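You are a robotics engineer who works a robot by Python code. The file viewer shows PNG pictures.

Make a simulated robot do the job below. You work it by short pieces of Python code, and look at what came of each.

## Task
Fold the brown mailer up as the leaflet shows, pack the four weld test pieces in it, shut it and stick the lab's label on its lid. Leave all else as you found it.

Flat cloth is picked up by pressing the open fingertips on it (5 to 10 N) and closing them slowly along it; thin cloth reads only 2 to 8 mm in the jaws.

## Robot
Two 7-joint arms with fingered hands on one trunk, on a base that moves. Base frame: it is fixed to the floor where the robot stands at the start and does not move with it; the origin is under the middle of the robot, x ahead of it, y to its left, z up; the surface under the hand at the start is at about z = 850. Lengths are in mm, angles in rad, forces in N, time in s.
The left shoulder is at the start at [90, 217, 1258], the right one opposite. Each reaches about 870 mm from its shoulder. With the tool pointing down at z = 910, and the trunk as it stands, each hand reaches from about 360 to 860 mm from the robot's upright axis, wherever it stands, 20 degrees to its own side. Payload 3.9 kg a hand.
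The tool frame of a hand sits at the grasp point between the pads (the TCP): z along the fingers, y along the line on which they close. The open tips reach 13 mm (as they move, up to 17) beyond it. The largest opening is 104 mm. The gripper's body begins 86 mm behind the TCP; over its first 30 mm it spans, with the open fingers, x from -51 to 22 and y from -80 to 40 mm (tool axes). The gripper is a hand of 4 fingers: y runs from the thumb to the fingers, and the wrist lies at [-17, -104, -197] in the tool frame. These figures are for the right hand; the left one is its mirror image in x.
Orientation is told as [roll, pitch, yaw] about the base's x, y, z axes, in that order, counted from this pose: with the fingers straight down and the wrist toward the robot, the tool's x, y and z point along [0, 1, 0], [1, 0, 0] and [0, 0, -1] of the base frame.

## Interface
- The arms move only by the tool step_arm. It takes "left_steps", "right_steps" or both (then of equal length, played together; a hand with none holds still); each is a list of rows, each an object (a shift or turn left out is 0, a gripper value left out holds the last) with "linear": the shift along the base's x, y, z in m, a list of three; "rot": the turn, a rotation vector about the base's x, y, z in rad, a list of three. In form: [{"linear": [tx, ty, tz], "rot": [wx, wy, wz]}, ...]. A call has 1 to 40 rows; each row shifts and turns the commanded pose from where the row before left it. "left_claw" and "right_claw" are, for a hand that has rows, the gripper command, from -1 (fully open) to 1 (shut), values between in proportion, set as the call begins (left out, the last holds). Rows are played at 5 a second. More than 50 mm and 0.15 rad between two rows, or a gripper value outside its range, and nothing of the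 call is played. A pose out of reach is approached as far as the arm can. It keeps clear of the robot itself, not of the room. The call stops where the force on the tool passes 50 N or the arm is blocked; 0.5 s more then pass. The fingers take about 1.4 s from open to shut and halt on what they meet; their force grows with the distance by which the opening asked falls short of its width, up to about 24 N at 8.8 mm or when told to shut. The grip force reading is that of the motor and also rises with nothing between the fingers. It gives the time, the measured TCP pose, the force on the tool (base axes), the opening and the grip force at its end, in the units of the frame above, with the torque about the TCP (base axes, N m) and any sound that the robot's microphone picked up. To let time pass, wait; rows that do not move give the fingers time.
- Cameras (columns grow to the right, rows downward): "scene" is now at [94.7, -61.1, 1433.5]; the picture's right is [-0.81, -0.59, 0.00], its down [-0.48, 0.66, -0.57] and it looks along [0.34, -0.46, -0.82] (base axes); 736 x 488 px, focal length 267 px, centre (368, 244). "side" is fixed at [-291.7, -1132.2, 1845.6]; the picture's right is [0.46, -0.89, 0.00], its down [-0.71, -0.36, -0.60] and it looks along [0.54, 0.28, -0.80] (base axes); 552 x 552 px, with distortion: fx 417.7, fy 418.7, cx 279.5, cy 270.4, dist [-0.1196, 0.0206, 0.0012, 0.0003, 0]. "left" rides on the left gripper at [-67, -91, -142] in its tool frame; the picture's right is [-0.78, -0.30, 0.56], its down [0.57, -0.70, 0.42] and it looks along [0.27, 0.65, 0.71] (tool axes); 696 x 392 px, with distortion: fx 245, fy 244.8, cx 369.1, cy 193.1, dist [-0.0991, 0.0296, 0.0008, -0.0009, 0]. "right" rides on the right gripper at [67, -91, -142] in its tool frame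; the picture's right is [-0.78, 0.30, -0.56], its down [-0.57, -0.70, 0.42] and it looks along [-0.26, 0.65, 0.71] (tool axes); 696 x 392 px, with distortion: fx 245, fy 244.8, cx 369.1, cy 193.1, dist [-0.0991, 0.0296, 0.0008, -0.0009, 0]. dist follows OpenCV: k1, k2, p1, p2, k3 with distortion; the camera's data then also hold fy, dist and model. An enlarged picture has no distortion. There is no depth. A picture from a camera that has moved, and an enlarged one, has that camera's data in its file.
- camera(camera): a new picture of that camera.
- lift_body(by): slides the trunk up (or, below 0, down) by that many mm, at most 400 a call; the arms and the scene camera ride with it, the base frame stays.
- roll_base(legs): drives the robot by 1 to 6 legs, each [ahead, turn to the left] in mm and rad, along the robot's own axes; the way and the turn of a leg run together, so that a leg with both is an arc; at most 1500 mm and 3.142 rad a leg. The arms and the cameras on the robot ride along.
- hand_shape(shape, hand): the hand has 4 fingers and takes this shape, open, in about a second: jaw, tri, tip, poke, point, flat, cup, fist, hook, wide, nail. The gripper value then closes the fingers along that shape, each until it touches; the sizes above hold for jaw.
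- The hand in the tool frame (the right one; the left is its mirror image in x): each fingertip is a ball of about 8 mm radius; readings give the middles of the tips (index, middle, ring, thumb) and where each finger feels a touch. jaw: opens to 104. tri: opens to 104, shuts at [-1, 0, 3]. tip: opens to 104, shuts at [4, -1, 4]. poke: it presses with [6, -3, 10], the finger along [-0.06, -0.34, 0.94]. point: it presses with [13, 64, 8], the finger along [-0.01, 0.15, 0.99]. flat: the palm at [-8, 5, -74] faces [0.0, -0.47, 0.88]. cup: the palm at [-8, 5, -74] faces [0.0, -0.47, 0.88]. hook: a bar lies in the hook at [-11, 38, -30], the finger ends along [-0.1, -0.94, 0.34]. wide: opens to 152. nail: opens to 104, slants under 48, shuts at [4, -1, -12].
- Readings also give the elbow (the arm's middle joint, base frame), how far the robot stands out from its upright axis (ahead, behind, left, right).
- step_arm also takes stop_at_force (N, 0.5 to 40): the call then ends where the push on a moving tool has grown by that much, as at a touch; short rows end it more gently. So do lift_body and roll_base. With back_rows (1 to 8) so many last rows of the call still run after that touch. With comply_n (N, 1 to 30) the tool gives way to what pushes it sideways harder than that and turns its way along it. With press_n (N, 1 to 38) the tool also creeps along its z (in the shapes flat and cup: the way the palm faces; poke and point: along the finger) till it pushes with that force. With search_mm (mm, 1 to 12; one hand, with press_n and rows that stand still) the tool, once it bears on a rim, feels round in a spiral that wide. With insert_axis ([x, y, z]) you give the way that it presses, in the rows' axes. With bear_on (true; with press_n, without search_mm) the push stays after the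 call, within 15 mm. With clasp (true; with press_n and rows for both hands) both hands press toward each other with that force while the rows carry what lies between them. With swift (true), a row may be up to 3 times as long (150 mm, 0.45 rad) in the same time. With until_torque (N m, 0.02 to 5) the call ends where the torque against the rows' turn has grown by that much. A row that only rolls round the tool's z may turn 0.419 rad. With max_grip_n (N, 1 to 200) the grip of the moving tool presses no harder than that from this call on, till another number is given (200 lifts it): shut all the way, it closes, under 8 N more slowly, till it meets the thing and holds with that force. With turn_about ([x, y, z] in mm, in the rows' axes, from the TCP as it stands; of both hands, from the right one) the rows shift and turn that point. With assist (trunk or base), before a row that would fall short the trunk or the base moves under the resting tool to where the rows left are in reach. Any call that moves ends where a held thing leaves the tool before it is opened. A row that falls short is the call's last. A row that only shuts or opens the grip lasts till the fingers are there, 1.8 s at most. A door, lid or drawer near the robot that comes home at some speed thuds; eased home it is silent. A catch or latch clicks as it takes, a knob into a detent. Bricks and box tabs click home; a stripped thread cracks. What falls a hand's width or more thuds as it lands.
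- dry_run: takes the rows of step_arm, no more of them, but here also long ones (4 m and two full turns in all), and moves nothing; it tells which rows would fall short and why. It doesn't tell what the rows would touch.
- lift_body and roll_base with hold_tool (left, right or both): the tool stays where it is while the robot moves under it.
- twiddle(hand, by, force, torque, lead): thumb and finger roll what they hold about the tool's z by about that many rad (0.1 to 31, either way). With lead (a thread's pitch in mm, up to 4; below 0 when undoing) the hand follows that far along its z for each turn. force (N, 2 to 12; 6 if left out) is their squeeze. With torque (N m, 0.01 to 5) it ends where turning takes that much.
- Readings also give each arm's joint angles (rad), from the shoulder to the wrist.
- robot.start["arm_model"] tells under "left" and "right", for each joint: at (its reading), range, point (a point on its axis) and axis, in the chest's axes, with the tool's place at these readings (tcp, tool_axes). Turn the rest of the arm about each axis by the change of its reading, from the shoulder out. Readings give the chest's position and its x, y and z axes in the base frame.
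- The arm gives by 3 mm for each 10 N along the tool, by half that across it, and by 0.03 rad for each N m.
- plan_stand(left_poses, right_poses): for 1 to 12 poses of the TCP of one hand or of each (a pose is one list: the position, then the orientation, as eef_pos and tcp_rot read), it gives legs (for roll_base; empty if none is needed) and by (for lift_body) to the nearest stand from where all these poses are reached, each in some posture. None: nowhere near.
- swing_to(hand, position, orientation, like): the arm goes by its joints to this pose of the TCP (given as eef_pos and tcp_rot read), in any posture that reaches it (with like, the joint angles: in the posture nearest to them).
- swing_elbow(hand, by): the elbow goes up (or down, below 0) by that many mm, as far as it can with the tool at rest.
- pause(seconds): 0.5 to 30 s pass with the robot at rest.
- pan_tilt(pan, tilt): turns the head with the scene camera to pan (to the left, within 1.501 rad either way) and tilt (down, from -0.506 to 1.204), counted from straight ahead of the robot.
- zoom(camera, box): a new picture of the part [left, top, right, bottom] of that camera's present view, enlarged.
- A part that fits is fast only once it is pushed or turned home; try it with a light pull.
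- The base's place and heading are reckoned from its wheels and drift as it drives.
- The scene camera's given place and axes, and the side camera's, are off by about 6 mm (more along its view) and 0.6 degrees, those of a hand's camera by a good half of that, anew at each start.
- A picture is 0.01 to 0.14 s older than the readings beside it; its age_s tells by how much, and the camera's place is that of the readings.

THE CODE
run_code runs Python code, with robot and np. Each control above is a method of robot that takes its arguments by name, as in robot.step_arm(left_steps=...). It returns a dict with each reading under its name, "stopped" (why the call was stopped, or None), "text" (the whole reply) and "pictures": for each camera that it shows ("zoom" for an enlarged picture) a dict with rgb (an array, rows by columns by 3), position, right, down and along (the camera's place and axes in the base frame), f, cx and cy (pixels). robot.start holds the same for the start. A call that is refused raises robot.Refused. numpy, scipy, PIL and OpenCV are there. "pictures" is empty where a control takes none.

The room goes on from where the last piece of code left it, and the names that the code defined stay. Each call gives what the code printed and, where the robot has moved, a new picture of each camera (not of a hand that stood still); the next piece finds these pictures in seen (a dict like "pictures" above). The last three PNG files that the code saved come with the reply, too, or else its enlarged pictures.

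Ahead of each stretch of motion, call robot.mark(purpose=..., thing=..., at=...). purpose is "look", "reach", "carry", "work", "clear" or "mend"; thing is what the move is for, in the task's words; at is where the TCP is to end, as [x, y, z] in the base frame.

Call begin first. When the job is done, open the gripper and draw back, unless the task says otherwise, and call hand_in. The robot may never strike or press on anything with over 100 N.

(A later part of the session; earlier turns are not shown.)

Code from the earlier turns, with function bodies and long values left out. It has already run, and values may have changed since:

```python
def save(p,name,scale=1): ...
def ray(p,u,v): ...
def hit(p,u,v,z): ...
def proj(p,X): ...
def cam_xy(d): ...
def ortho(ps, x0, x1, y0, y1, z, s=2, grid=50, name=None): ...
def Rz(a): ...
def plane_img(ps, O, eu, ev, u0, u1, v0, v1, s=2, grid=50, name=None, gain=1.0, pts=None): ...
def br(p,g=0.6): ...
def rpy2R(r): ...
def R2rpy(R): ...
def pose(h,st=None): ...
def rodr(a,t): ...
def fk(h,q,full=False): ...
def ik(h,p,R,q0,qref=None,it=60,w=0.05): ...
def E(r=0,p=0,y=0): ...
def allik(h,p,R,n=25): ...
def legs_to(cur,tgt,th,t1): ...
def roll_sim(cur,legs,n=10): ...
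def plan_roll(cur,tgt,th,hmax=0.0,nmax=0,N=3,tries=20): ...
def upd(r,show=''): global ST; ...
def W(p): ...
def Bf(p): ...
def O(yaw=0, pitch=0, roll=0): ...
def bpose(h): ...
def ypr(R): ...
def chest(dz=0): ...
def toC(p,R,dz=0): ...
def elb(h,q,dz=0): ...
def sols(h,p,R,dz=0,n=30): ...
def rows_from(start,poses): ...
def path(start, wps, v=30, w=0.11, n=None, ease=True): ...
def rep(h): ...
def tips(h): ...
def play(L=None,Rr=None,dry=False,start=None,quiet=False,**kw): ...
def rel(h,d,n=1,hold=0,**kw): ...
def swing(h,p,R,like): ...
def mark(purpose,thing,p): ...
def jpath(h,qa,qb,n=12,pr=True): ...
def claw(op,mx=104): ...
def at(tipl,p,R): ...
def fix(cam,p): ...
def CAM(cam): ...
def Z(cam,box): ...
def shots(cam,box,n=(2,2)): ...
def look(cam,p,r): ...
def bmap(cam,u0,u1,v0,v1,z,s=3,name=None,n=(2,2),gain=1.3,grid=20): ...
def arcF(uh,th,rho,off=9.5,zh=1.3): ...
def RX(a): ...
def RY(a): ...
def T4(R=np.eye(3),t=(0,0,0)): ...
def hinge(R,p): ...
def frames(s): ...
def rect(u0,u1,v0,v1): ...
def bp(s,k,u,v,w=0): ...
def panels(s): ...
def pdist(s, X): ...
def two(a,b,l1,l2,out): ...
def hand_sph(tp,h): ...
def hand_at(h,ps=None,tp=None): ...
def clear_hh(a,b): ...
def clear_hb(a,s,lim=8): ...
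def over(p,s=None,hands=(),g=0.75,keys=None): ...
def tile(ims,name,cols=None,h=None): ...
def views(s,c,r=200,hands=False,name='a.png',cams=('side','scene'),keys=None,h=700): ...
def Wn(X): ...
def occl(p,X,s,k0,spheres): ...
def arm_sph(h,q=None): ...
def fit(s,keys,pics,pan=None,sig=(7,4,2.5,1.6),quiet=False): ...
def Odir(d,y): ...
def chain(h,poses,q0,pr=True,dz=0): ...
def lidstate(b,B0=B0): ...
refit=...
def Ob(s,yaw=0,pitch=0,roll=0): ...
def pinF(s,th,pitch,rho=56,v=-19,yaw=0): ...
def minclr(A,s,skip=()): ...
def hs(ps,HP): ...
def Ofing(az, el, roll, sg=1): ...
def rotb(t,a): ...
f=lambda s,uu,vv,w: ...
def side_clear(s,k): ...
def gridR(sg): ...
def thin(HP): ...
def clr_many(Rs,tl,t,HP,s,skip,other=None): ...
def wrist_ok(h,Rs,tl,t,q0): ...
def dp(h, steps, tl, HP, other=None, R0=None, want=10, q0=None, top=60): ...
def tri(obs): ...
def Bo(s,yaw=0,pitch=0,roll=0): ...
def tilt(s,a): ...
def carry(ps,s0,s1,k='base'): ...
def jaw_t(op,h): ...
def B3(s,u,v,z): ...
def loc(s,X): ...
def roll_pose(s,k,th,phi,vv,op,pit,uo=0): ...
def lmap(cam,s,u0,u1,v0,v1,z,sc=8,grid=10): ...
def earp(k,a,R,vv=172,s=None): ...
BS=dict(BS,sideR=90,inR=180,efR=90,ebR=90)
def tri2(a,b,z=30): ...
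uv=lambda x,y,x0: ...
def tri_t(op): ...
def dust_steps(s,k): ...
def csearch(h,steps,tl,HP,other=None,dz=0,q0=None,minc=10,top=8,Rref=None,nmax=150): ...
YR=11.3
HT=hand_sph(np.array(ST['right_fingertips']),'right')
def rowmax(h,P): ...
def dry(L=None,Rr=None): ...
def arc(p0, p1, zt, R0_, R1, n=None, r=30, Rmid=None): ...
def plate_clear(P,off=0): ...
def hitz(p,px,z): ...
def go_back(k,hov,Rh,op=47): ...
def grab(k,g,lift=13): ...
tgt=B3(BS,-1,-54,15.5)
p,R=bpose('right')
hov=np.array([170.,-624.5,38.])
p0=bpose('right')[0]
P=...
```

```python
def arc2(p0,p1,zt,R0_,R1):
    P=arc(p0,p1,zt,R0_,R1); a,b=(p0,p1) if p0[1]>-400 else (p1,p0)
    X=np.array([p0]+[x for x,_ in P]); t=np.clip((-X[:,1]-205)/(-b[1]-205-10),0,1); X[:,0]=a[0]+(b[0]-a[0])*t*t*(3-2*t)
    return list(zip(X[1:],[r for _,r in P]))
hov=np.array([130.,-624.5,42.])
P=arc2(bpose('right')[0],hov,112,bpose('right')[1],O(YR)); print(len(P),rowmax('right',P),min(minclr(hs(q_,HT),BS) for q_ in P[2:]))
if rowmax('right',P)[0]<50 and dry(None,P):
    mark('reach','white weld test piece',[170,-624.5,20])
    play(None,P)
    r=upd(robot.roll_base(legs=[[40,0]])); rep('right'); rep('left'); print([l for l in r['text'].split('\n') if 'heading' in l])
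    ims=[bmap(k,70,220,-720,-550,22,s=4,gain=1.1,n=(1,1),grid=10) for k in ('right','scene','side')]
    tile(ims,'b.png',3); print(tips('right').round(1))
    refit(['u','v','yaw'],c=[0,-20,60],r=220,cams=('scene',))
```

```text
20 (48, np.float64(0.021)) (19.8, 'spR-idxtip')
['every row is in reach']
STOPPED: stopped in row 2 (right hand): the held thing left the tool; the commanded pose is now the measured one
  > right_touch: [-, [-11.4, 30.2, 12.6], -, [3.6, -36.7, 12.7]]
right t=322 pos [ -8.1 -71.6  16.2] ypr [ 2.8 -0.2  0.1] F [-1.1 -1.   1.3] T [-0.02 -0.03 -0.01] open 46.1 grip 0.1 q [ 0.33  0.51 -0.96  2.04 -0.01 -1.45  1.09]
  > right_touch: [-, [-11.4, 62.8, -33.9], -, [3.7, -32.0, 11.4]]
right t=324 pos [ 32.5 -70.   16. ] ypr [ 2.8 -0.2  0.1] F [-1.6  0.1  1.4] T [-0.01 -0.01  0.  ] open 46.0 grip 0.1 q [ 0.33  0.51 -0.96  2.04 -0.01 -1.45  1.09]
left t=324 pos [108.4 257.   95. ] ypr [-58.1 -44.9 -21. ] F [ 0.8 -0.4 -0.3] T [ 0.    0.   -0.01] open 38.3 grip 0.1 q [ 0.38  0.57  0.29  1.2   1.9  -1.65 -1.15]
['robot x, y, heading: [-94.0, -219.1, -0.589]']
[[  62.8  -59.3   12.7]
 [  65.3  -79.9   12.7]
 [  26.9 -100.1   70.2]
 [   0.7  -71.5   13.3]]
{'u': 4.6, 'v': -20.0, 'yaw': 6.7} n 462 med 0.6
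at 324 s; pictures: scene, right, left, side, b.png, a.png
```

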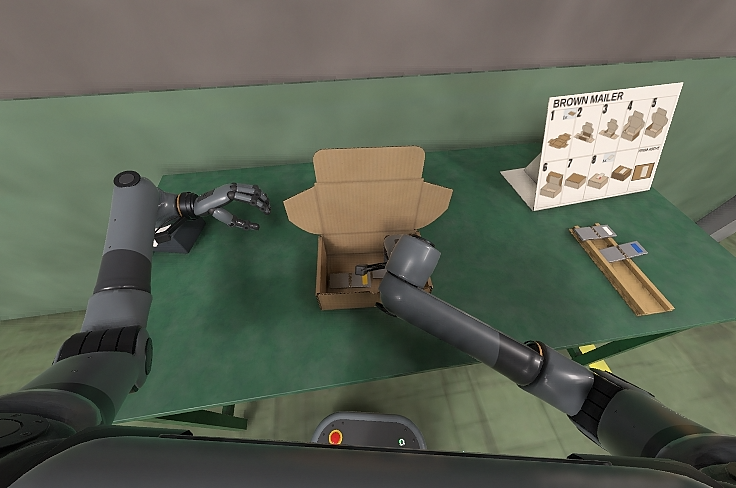

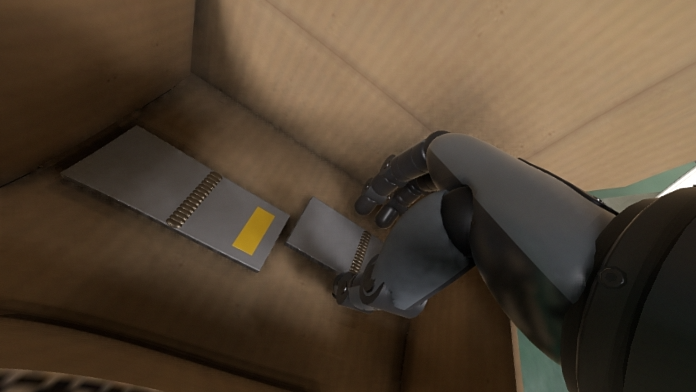

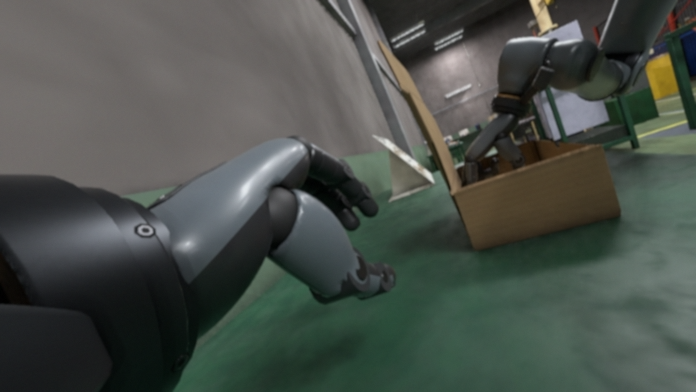

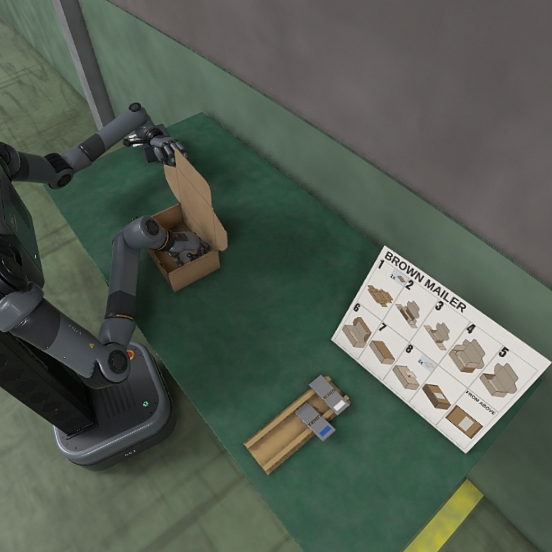

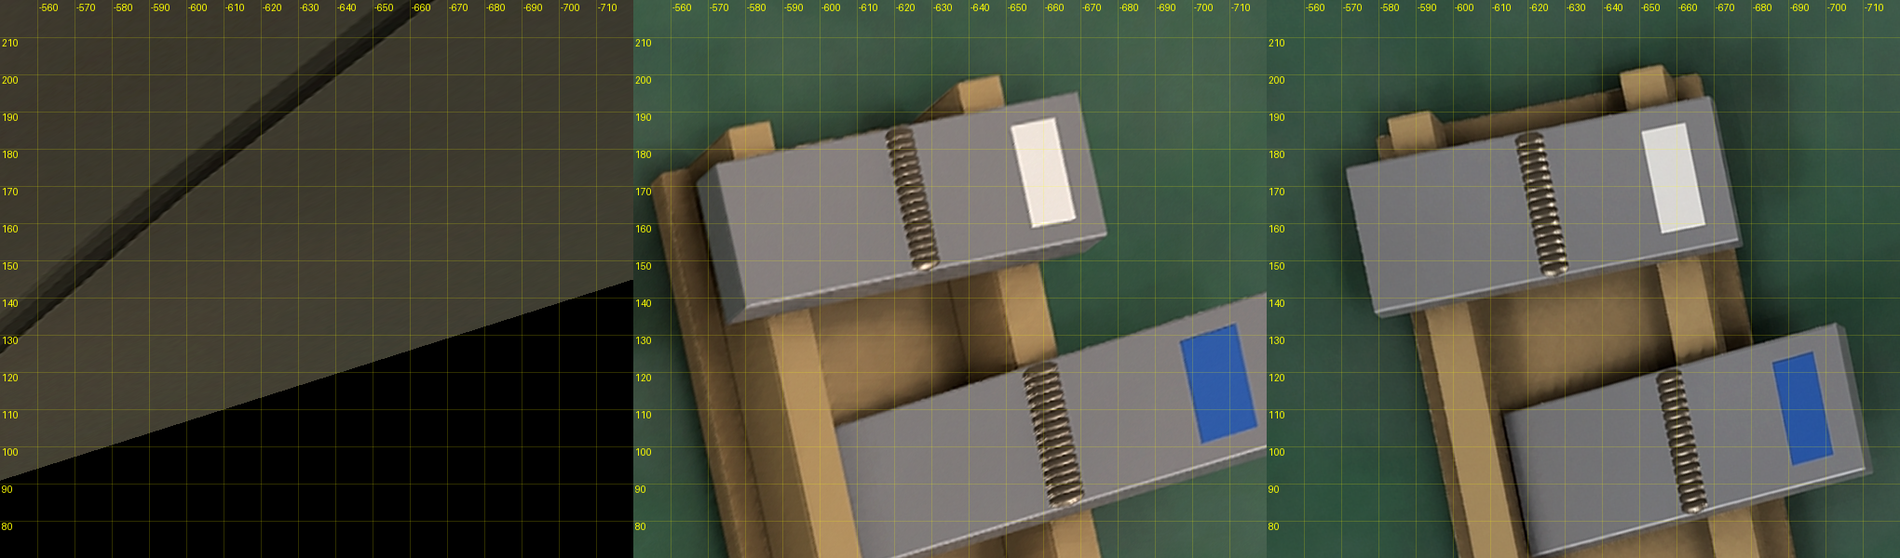

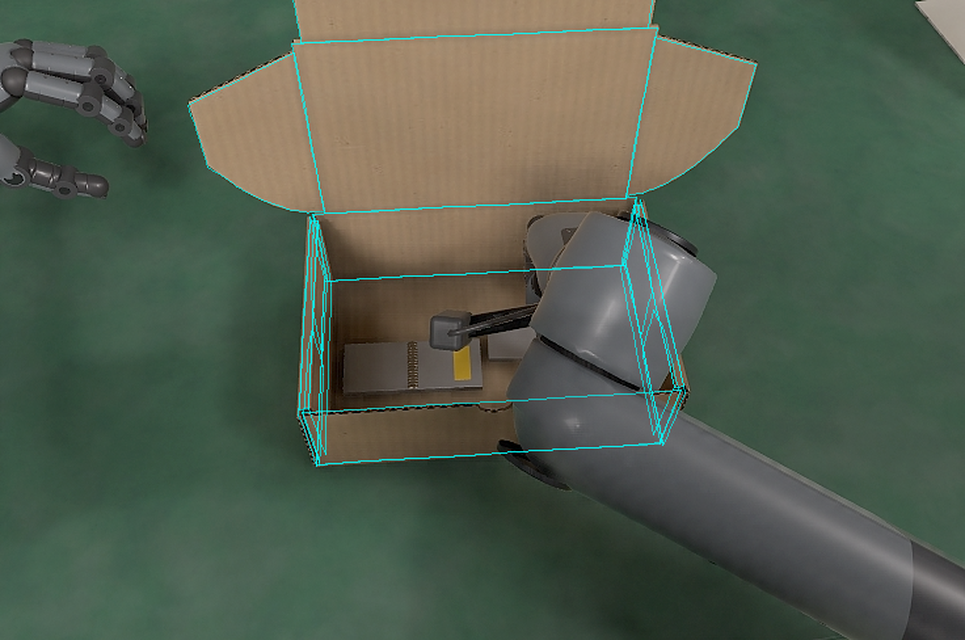

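```python
class Halt(Exception): pass
def go(L=None,Rr=None,free=False,**kw):
    r=play(L,Rr,**kw)
    if r['stopped']: raise Halt(r['stopped'])
    return r
refit(['u','v','yaw','back','front'],c=[10,-20,100],r=260)
p,R=bpose('right'); print(loc(BS,p).round(1))
hov=np.array([170.,-624.5,38.])
p1=p+[-9,0,30]
P=[(p+[-3,0,6],R),(p+[-6,0,16],R)]+[x for x in arc2(p+[-14,0,0],hov,112,R,O(YR))[1:]]
P[2]=(np.r_[p[0]-11,P[2][0][1:]],P[2][1])
P=[x for a,b in zip([bpose('right')]+P[:-1],P) for x in ([b] if np.linalg.norm(a[0]-b[0])<49.5 else path(a,[b],n=2))]
print(len(P),rowmax('right',P),[minclr(hs(q_,HT),BS)[0] for q_ in P[:10]]); print(np.array([x for x,_ in P]).round().tolist())
ok=dry(None,P+[(hov-[0,0,18],O(YR))])
```

```text
{'u': 4.6, 'v': -18.9, 'yaw': 6.6, 'back': 85.9, 'front': 89.8} n 1298 med 0.7
[ 21.8 -54.   16. ]
21 (49, np.float64(0.021)) [5.1, 8.8, 14.5, 19.1, 21.8, 22.0, 20.0, 36.5, 49.6, 77.1]
[[29.0, -70.0, 22.0], [26.0, -70.0, 32.0], [21.0, -70.0, 42.0], [18.0, -70.0, 64.0], [18.0, -75.0, 96.0], [18.0, -109.0, 112.0], [18.0, -150.0, 114.0], [18.0, -193.0, 115.0], [21.0, -237.0, 115.0], [32.0, -281.0, 116.0], [50.0, -326.0, 116.0], [72.0, -369.0, 115.0], [95.0, -411.0, 111.0], [119.0, -454.0, 104.0], [140.0, -497.0, 95.0], [157.0, -539.0, 86.0], [167.0, -581.0, 78.0], [170.0, -612.0, 71.0], [170.0, -622.0, 63.0], [170.0, -624.0, 50.0], [170.0, -624.0, 38.0]]
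['every row is in reach']
at 324 s; pictures: scene, side, a.png
```

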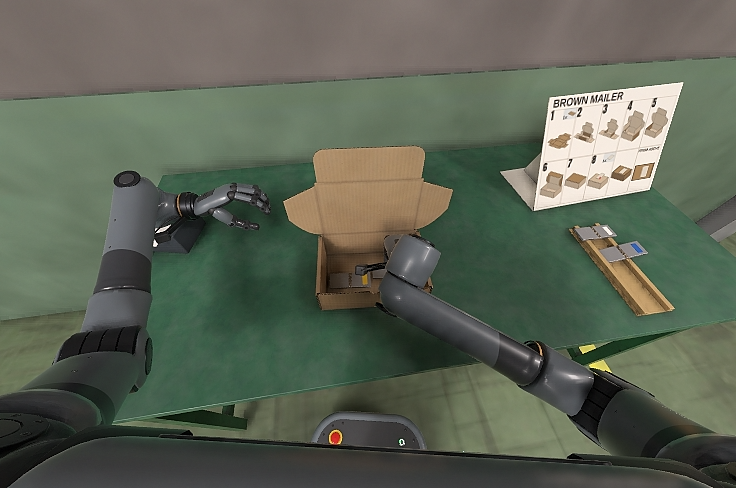

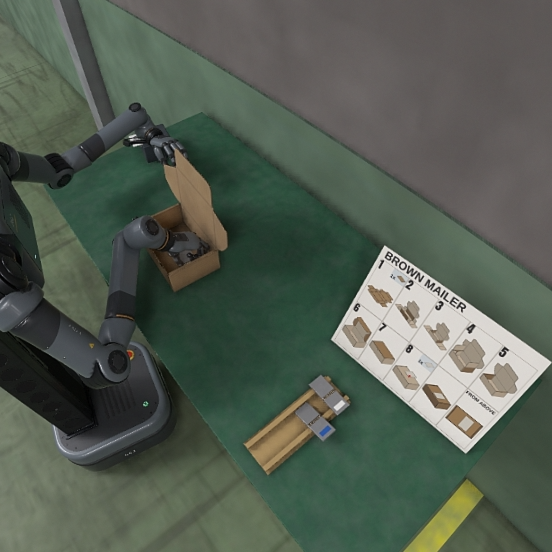

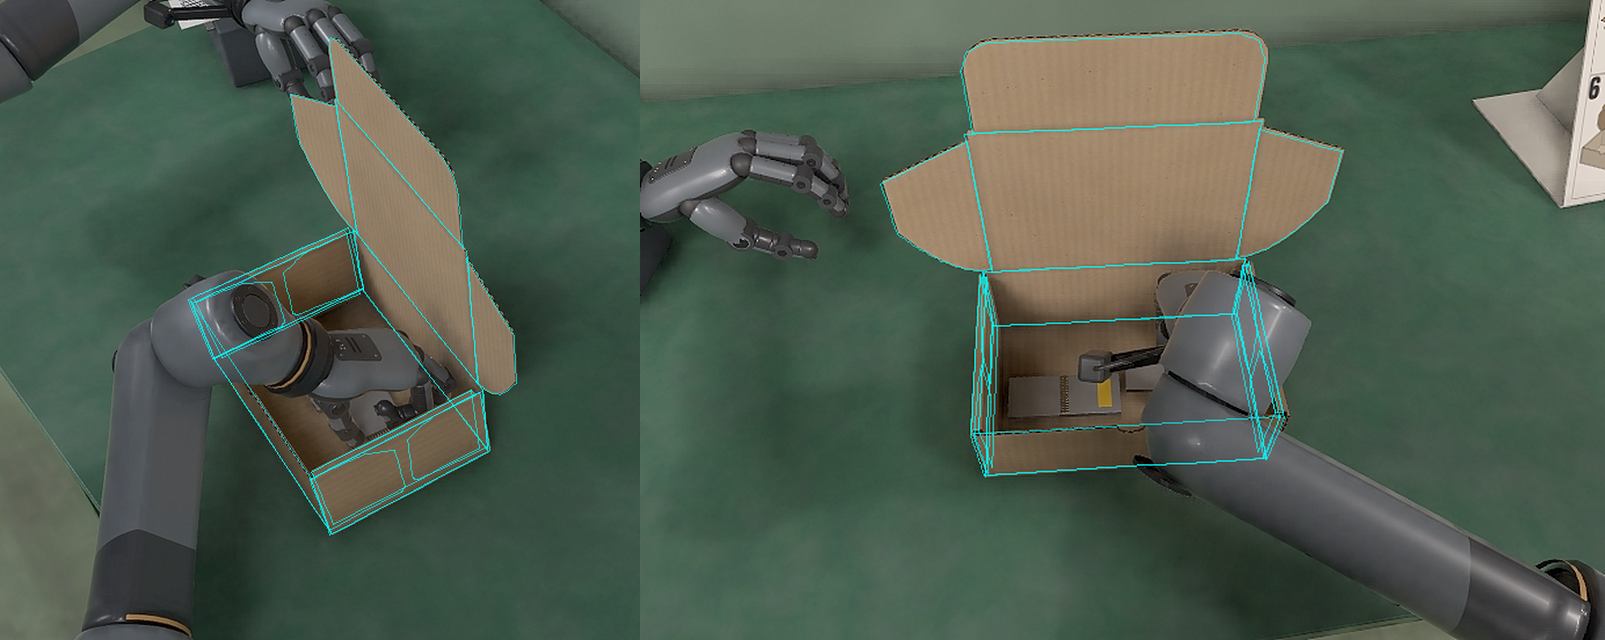

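```python
mark('reach','white weld test piece',[170,-624.5,20])
go(None,P)
ims=[bmap(k,70,220,-720,-550,24,s=4,gain=1.1,n=(1,1),grid=10) for k in ('right','scene')]
tile(ims,'b.png',2); print(tips('right').round(1))
refit(['u','v','yaw','back','front'],c=[10,-20,100],r=260,show=False)
tile([lmap(k,BS,-85,85,-125,125,8,3.5) for k in ('scene','side')],'a.png',2)
```

```text
right t=329 pos [ 167.3 -625.7   37.4] ypr [11.3  0.2 -0.2] F [ 0.4 -0.2  0.4] T [-0.01  0.03  0.02] open 46.6 grip 0.0 q [ 0.53  0.95 -0.1   0.91  1.24 -1.05 -0.61]
[[ 195.7 -610.6   33.8]
 [ 201.2 -630.6   33.9]
 [ 166.6 -656.    91.8]
 [ 134.9 -632.7   34. ]]
{'u': 4.4, 'v': -19.3, 'yaw': 6.7, 'back': 85.8, 'front': 89.3} n 1869 med 0.7
at 329 s; pictures: scene, right, side, b.png, a.png
```

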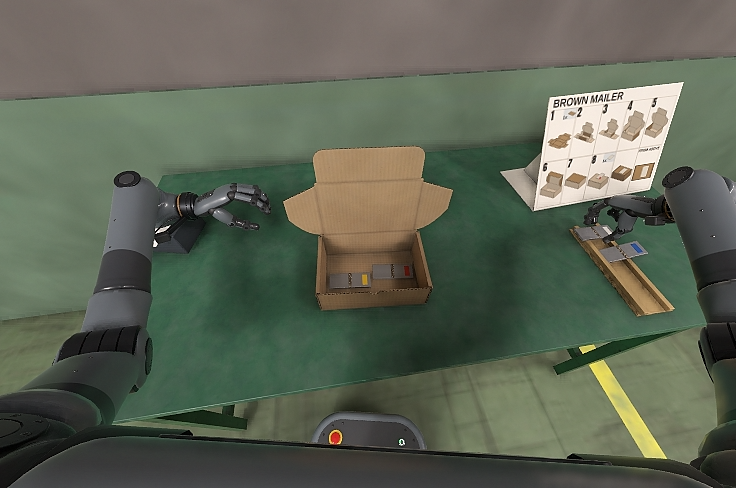

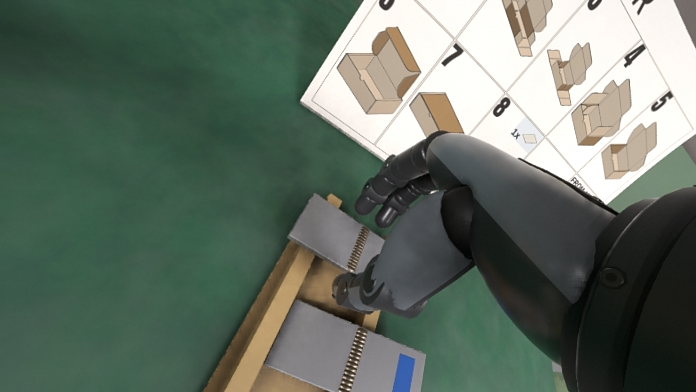

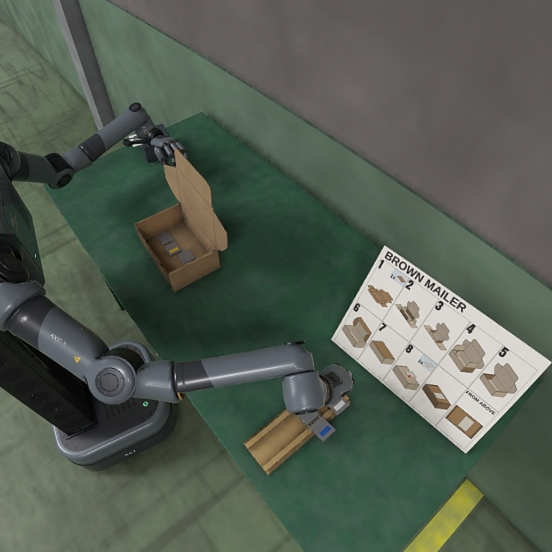

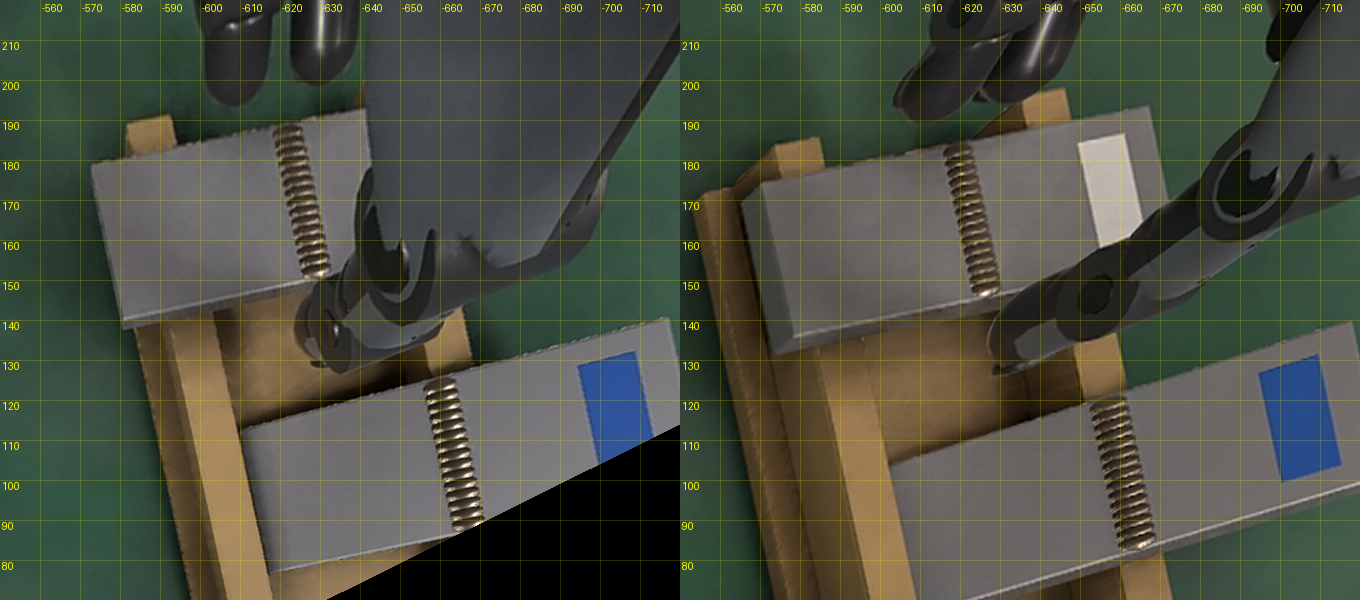

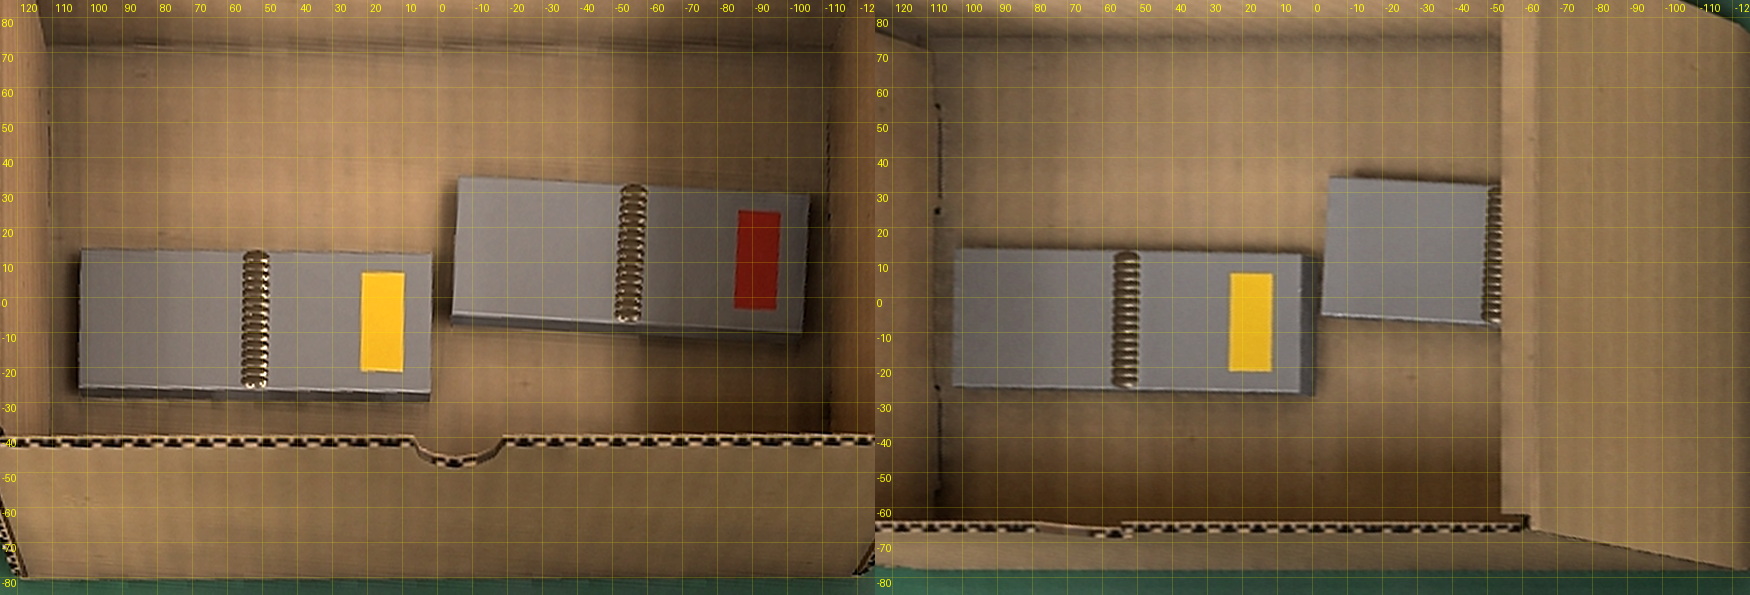

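```python
def grab(k,g,N=16):
    mark('reach',k,g[0])
    go(None,path(bpose('right'),[g],n=3),stop_at_force=4)
    r=upd(robot.step_arm(right_steps=[{'linear':[0,0,0]}],right_claw=1,max_grip_n=N)); rep('right'); print(tips('right').round(1).tolist())
grab('white weld test piece',(np.array([170.,-624.5,20]),O(YR)))
tile([look(k,[170,-625,20],70) for k in ('scene','right')],'a.png',2,h=520)
tgt=B3(BS,6,-1,21)
p,R=bpose('right')
P=[(p+[0,0,4],R)]+arc2(p,tgt,116,R,Ob(BS))
P=[x for a,b in zip([bpose('right')]+P[:-1],P) for x in ([b] if np.linalg.norm(a[0]-b[0])<49.5 else path(a,[b],n=2))]
print(len(P),rowmax('right',P),plate_clear(P),min(minclr(hs(q_,HT),BS) for q_ in P[:-2])); ok=dry(None,P)
```

```text
right t=330 pos [ 171.6 -623.3   18.7] ypr [11.3 -0.2  0.2] F [0.1 0.1 0.5] T [-0.    0.02 -0.01] open 46.6 grip 0.1 q [ 0.57  0.92 -0.11  0.82  1.25 -1.02 -0.66]
  > right_touch: [[9.7, 19.6, 1.3], [-11.0, 19.2, 3.5], -, [0.3, -20.7, 2.7]]
right t=332 pos [ 171.8 -624.1   21.4] ypr [11.2 -0.1  0.2] F [ 1.1  0.5 -0.5] T [ 0.01 -0.01  0.01] open 33.5 grip 15.6 q [ 0.57  0.92 -0.11  0.82  1.24 -1.02 -0.66]
[[193.3, -610.4, 18.1], [197.4, -631.1, 17.5], [173.1, -654.3, 85.4], [145.3, -629.2, 18.6]]
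26 (48, np.float64(0.01)) 29.9 (13.4, 'table-idxtip')
['every row is in reach']
at 332 s; pictures: scene, right, side, a.png
```

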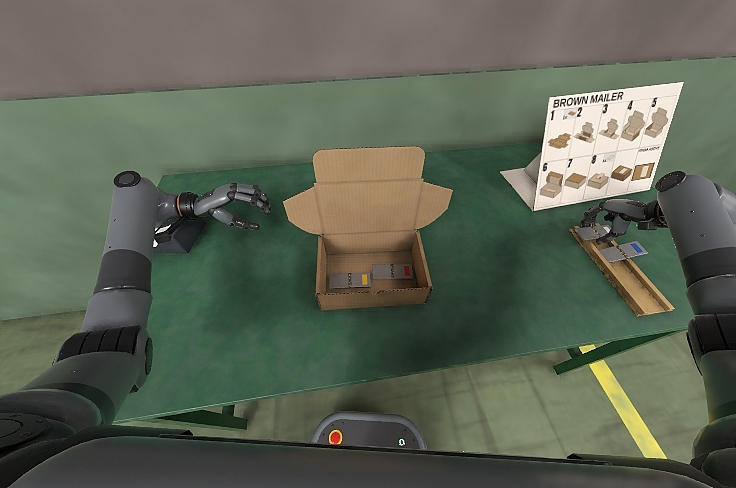

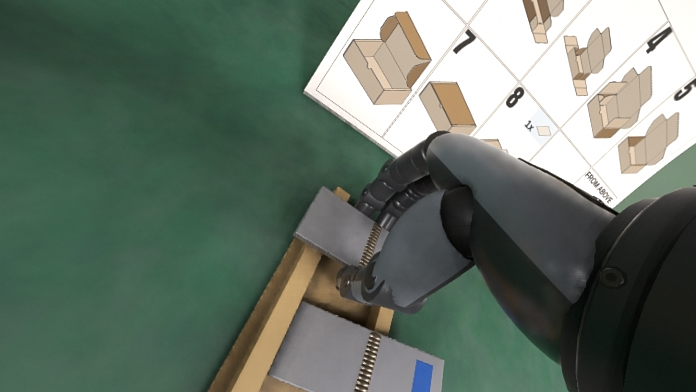

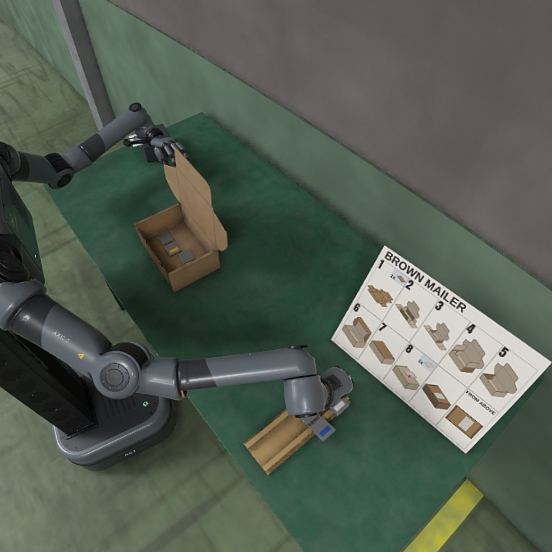

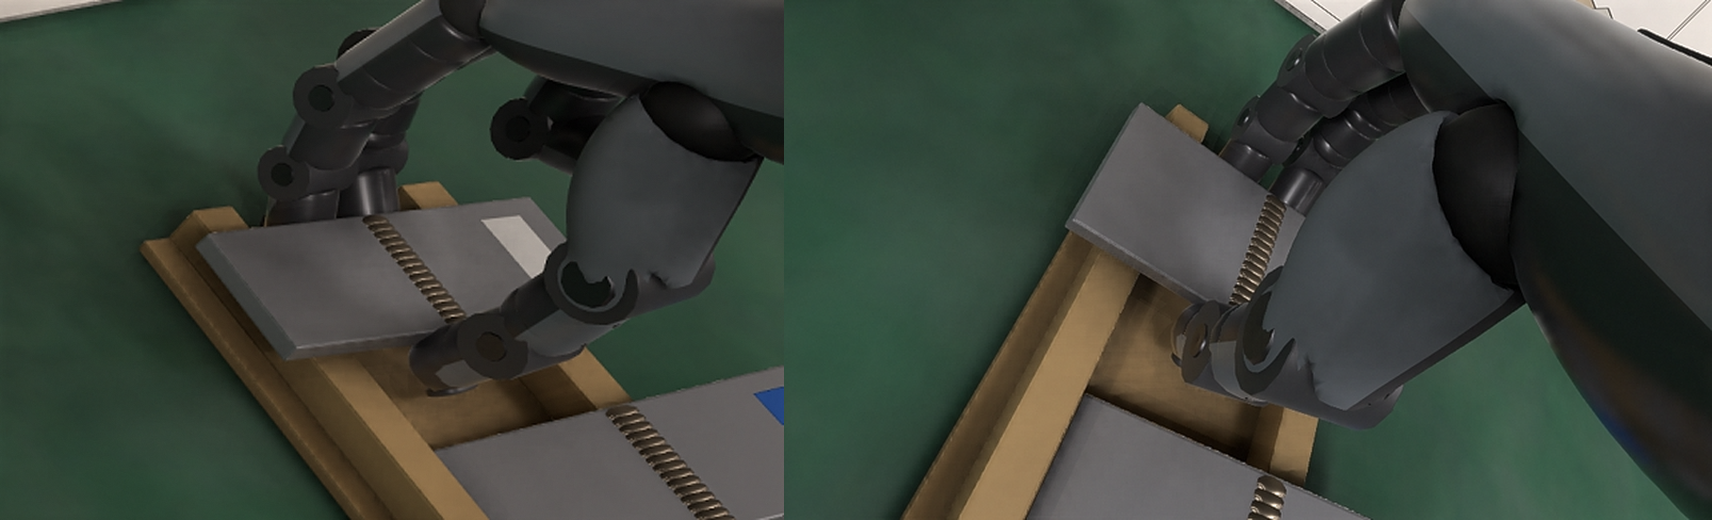

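```python
mark('carry','white weld test piece',tgt)
go(None,P)
tile([br(look(k,B3(BS,0,0,30),130),.7) for k in ('scene','right','side')],'a.png',3,h=520)
```

```text
STOPPED: stopped in row 13 (right hand): the held thing left the tool; the commanded pose is now the measured one
right t=335 pos [  96.8 -417.8  117.7] ypr [10.  -0.6  0.1] F [ 0.4 -0.9 -0.7] T [-0.01 -0.01  0.02] open 10.0 grip 16.3 q [ 0.04  0.99 -0.01  2.01  0.9  -1.19  0.23]
Traceback (most recent call last):
  File "code133", line 2, in <module>
    go(None,P)
    ~~^^^^^^^^
  File "code130", line 4, in go
    if r['stopped']: raise Halt(r['stopped'])
                     ^^^^^^^^^^^^^^^^^^^^^^^^
Halt: stopped in row 13 (right hand): the held thing left the tool; the commanded pose is now the measured one
at 335 s; pictures: scene, right, side
```

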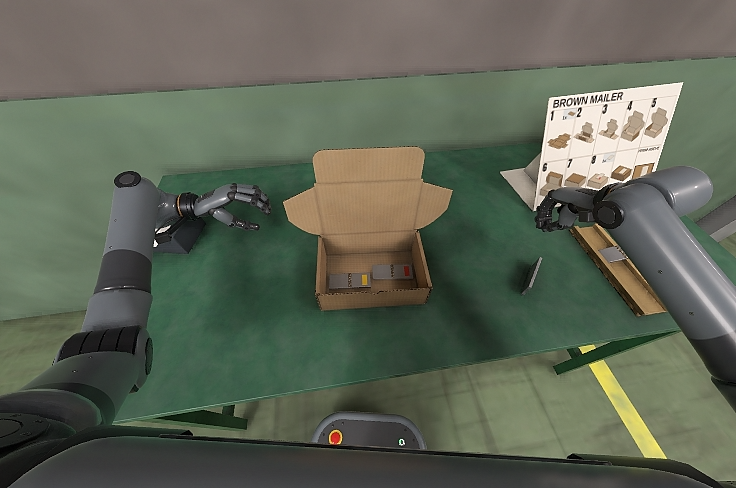

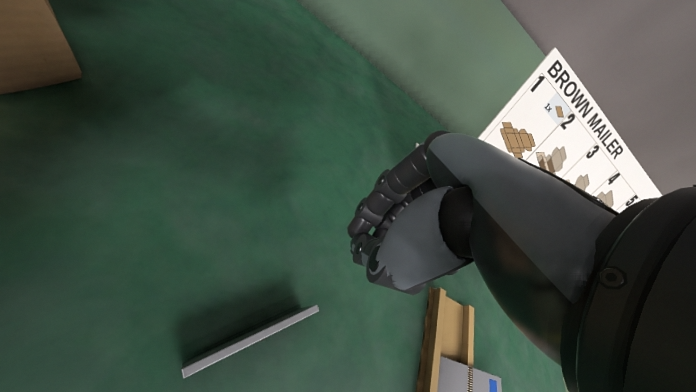

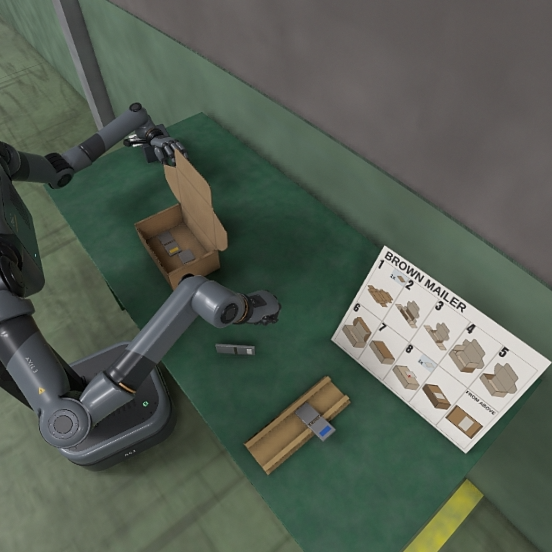

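```python
pp=[look(k,[10,-400,20],110) for k in ('scene','side','right')]
tile([br(p,.8) for p in pp],'a.png',3,h=520)
for p in pp: print(p['rgb'].shape)
tile([bmap(k,-90,110,-500,-320,40,s=3.5,gain=1.2,n=(1,1),grid=10) for k in ('right','scene','side')],'b.png',3)
```

```text
(488, 736, 3)
(552, 552, 3)
(390, 696, 3)
at 335 s; pictures: a.png, b.png
```

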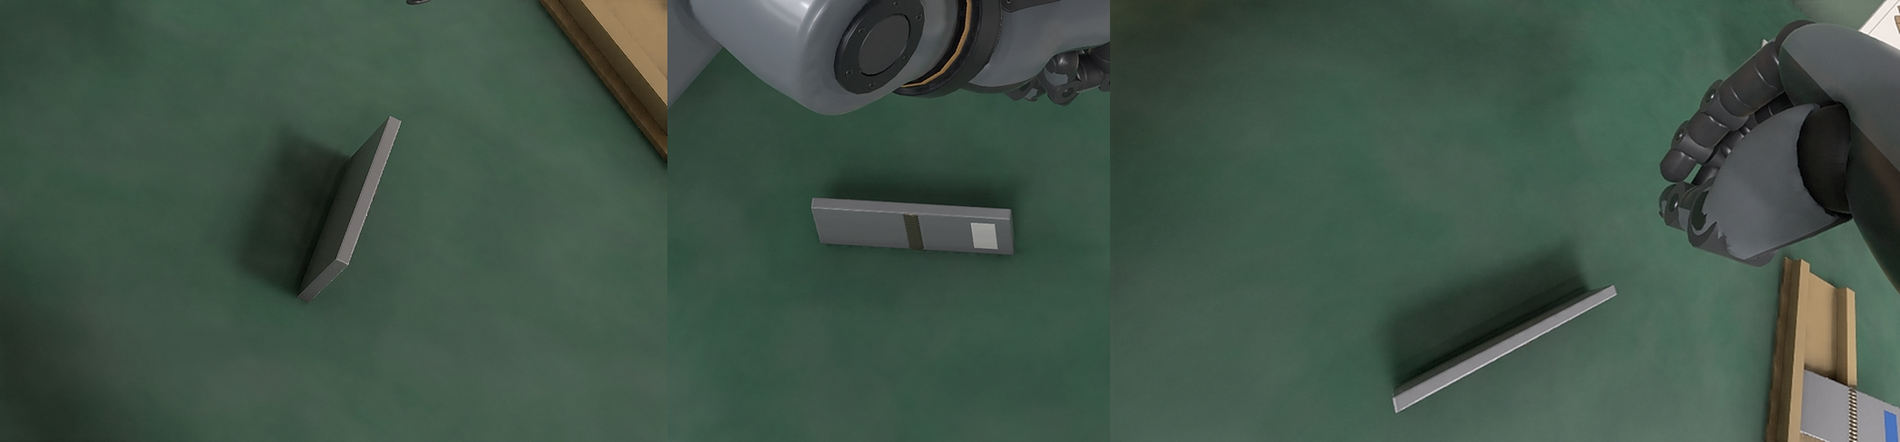

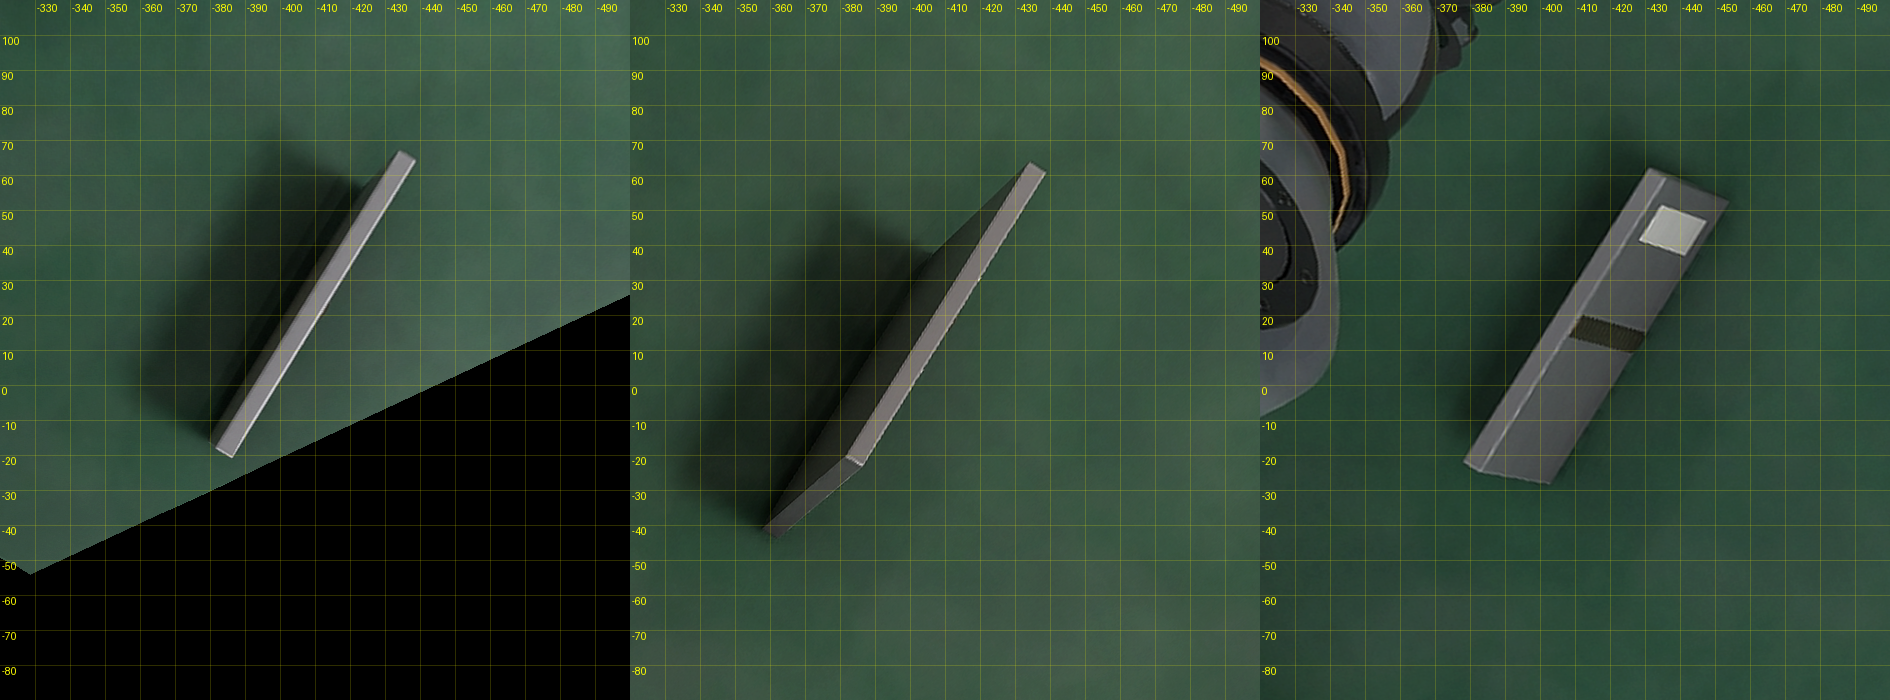

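```python
T5=tri_t(3); H5=hand_sph(T5,'right'); H40=hand_sph(tri_t(36),'right')
PW=np.array([0,-0.5,3.3]); q0=np.array([0.3,0.5,-0.9,2.1,0,-1.6,1.0])
for pit,ub in ((15,-45),(20,-50),(24,-52),(28,-54)):
    R=Ob(BS,0,pit); ps=at(PW+[0,0,29],B3(BS,ub,-55,3.5),R)
    q,ep,er=ik('right',*toC(*ps),q0,qref=q0); q2,ep2,er2=ik('right',*toC(ps[0]+[12,0,85],Ob(BS,0,4)),q,qref=q)
    print(pit,ub,loc(BS,ps[0]).round(),[x for x in clear_hb(hs(ps,H5),BS,14) if 'base' not in x and 'table' not in x],[x for x in clear_hb(hs((ps[0]+[12,0,0],R),H40),BS,14) if 'base' not in x and 'table' not in x],q.round(2),round(ep),q2.round(2),round(ep2))
gW=at(PW,[24,-410,29],O(58.5))
P=path(bpose('right'),[(gW[0]+[4,0,48],O(54)),(gW[0]+[0,0,26],gW[1]),gW],v=22)
print(len(P)); dry(None,P)
```

```text
15 -45 [-36. -55.  35.] ['front-th 8'] ['front-th 7'] [ 0.29  0.45 -0.84  2.16  0.22 -1.72  0.93] 0 [ 0.35  0.46 -0.82  2.33  0.14 -1.81  0.94] 0
20 -50 [-38. -55.  34.] ['front-th 8'] ['front-th 7'] [ 0.31  0.41 -0.81  2.12  0.3  -1.79  0.9 ] 0 [ 0.35  0.46 -0.82  2.33  0.13 -1.81  0.94] 0
24 -52 [-38. -55.  33.] ['front-th 10'] ['front-th 10', 'spR-palm 14', 'spR-ring 14', 'inR-palm 14', 'inR-ring 14'] [ 0.34  0.38 -0.78  2.08  0.36 -1.84  0.89] 0 [ 0.34  0.46 -0.82  2.33  0.13 -1.8   0.93] 0
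28 -54 [-38. -55.  32.] ['front-th 12', 'spR-palm 12', 'inR-palm 12'] ['front-th 12', 'spR-palm 11', 'spR-ring 13', 'inR-palm 11', 'inR-ring 13'] [ 0.36  0.35 -0.75  2.03  0.42 -1.88  0.87] 0 [ 0.34  0.45 -0.82  2.33  0.12 -1.8   0.93] 0
11
['every row is in reach']
at 335 s; pictures: scene, right, side
```

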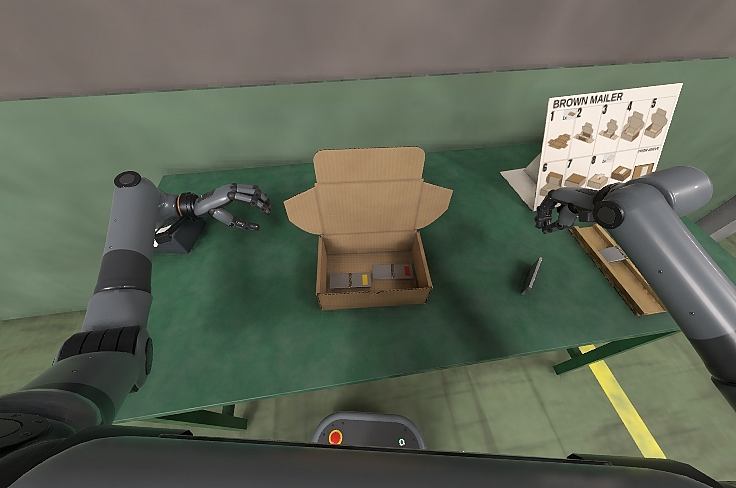

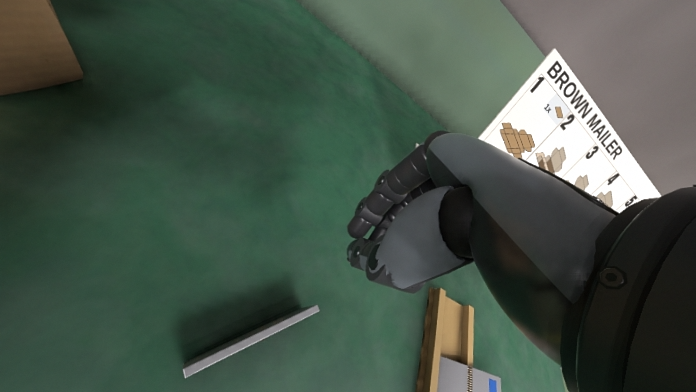

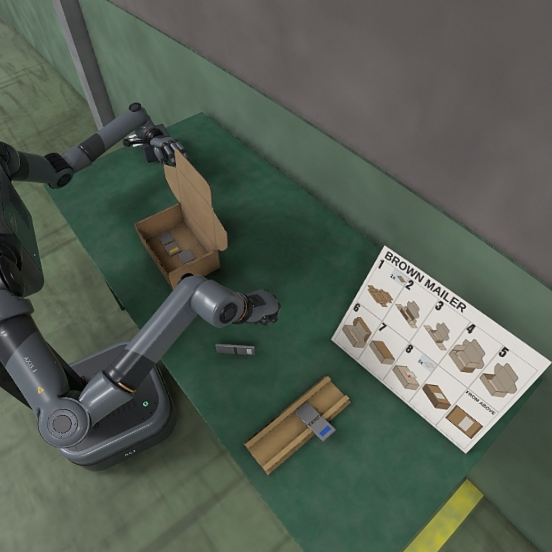

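```python
mark('mend','white weld test piece',gW[0])
go(None,P[:8],right_claw=claw(30))
print(tips('right').round(1).tolist())
tile([bmap('right',-50,100,-470,-350,40,s=4,gain=1.2,n=(1,1),grid=10)],'b.png')
```

```text
right t=337 pos [  27.6 -410.1   76.9] ypr [54.3  0.1  0. ] F [ 0.6  0.2 -0.4] T [0.   0.   0.04] open 27.2 grip 0.1 q [-0.08  1.05  0.1   1.94  1.5  -1.27 -0.71]
[[33.1, -387.2, 73.3], [49.7, -397.7, 72.6], [48.4, -433.3, 131.3], [14.1, -428.8, 74.0]]
at 337 s; pictures: scene, right, side, b.png
```

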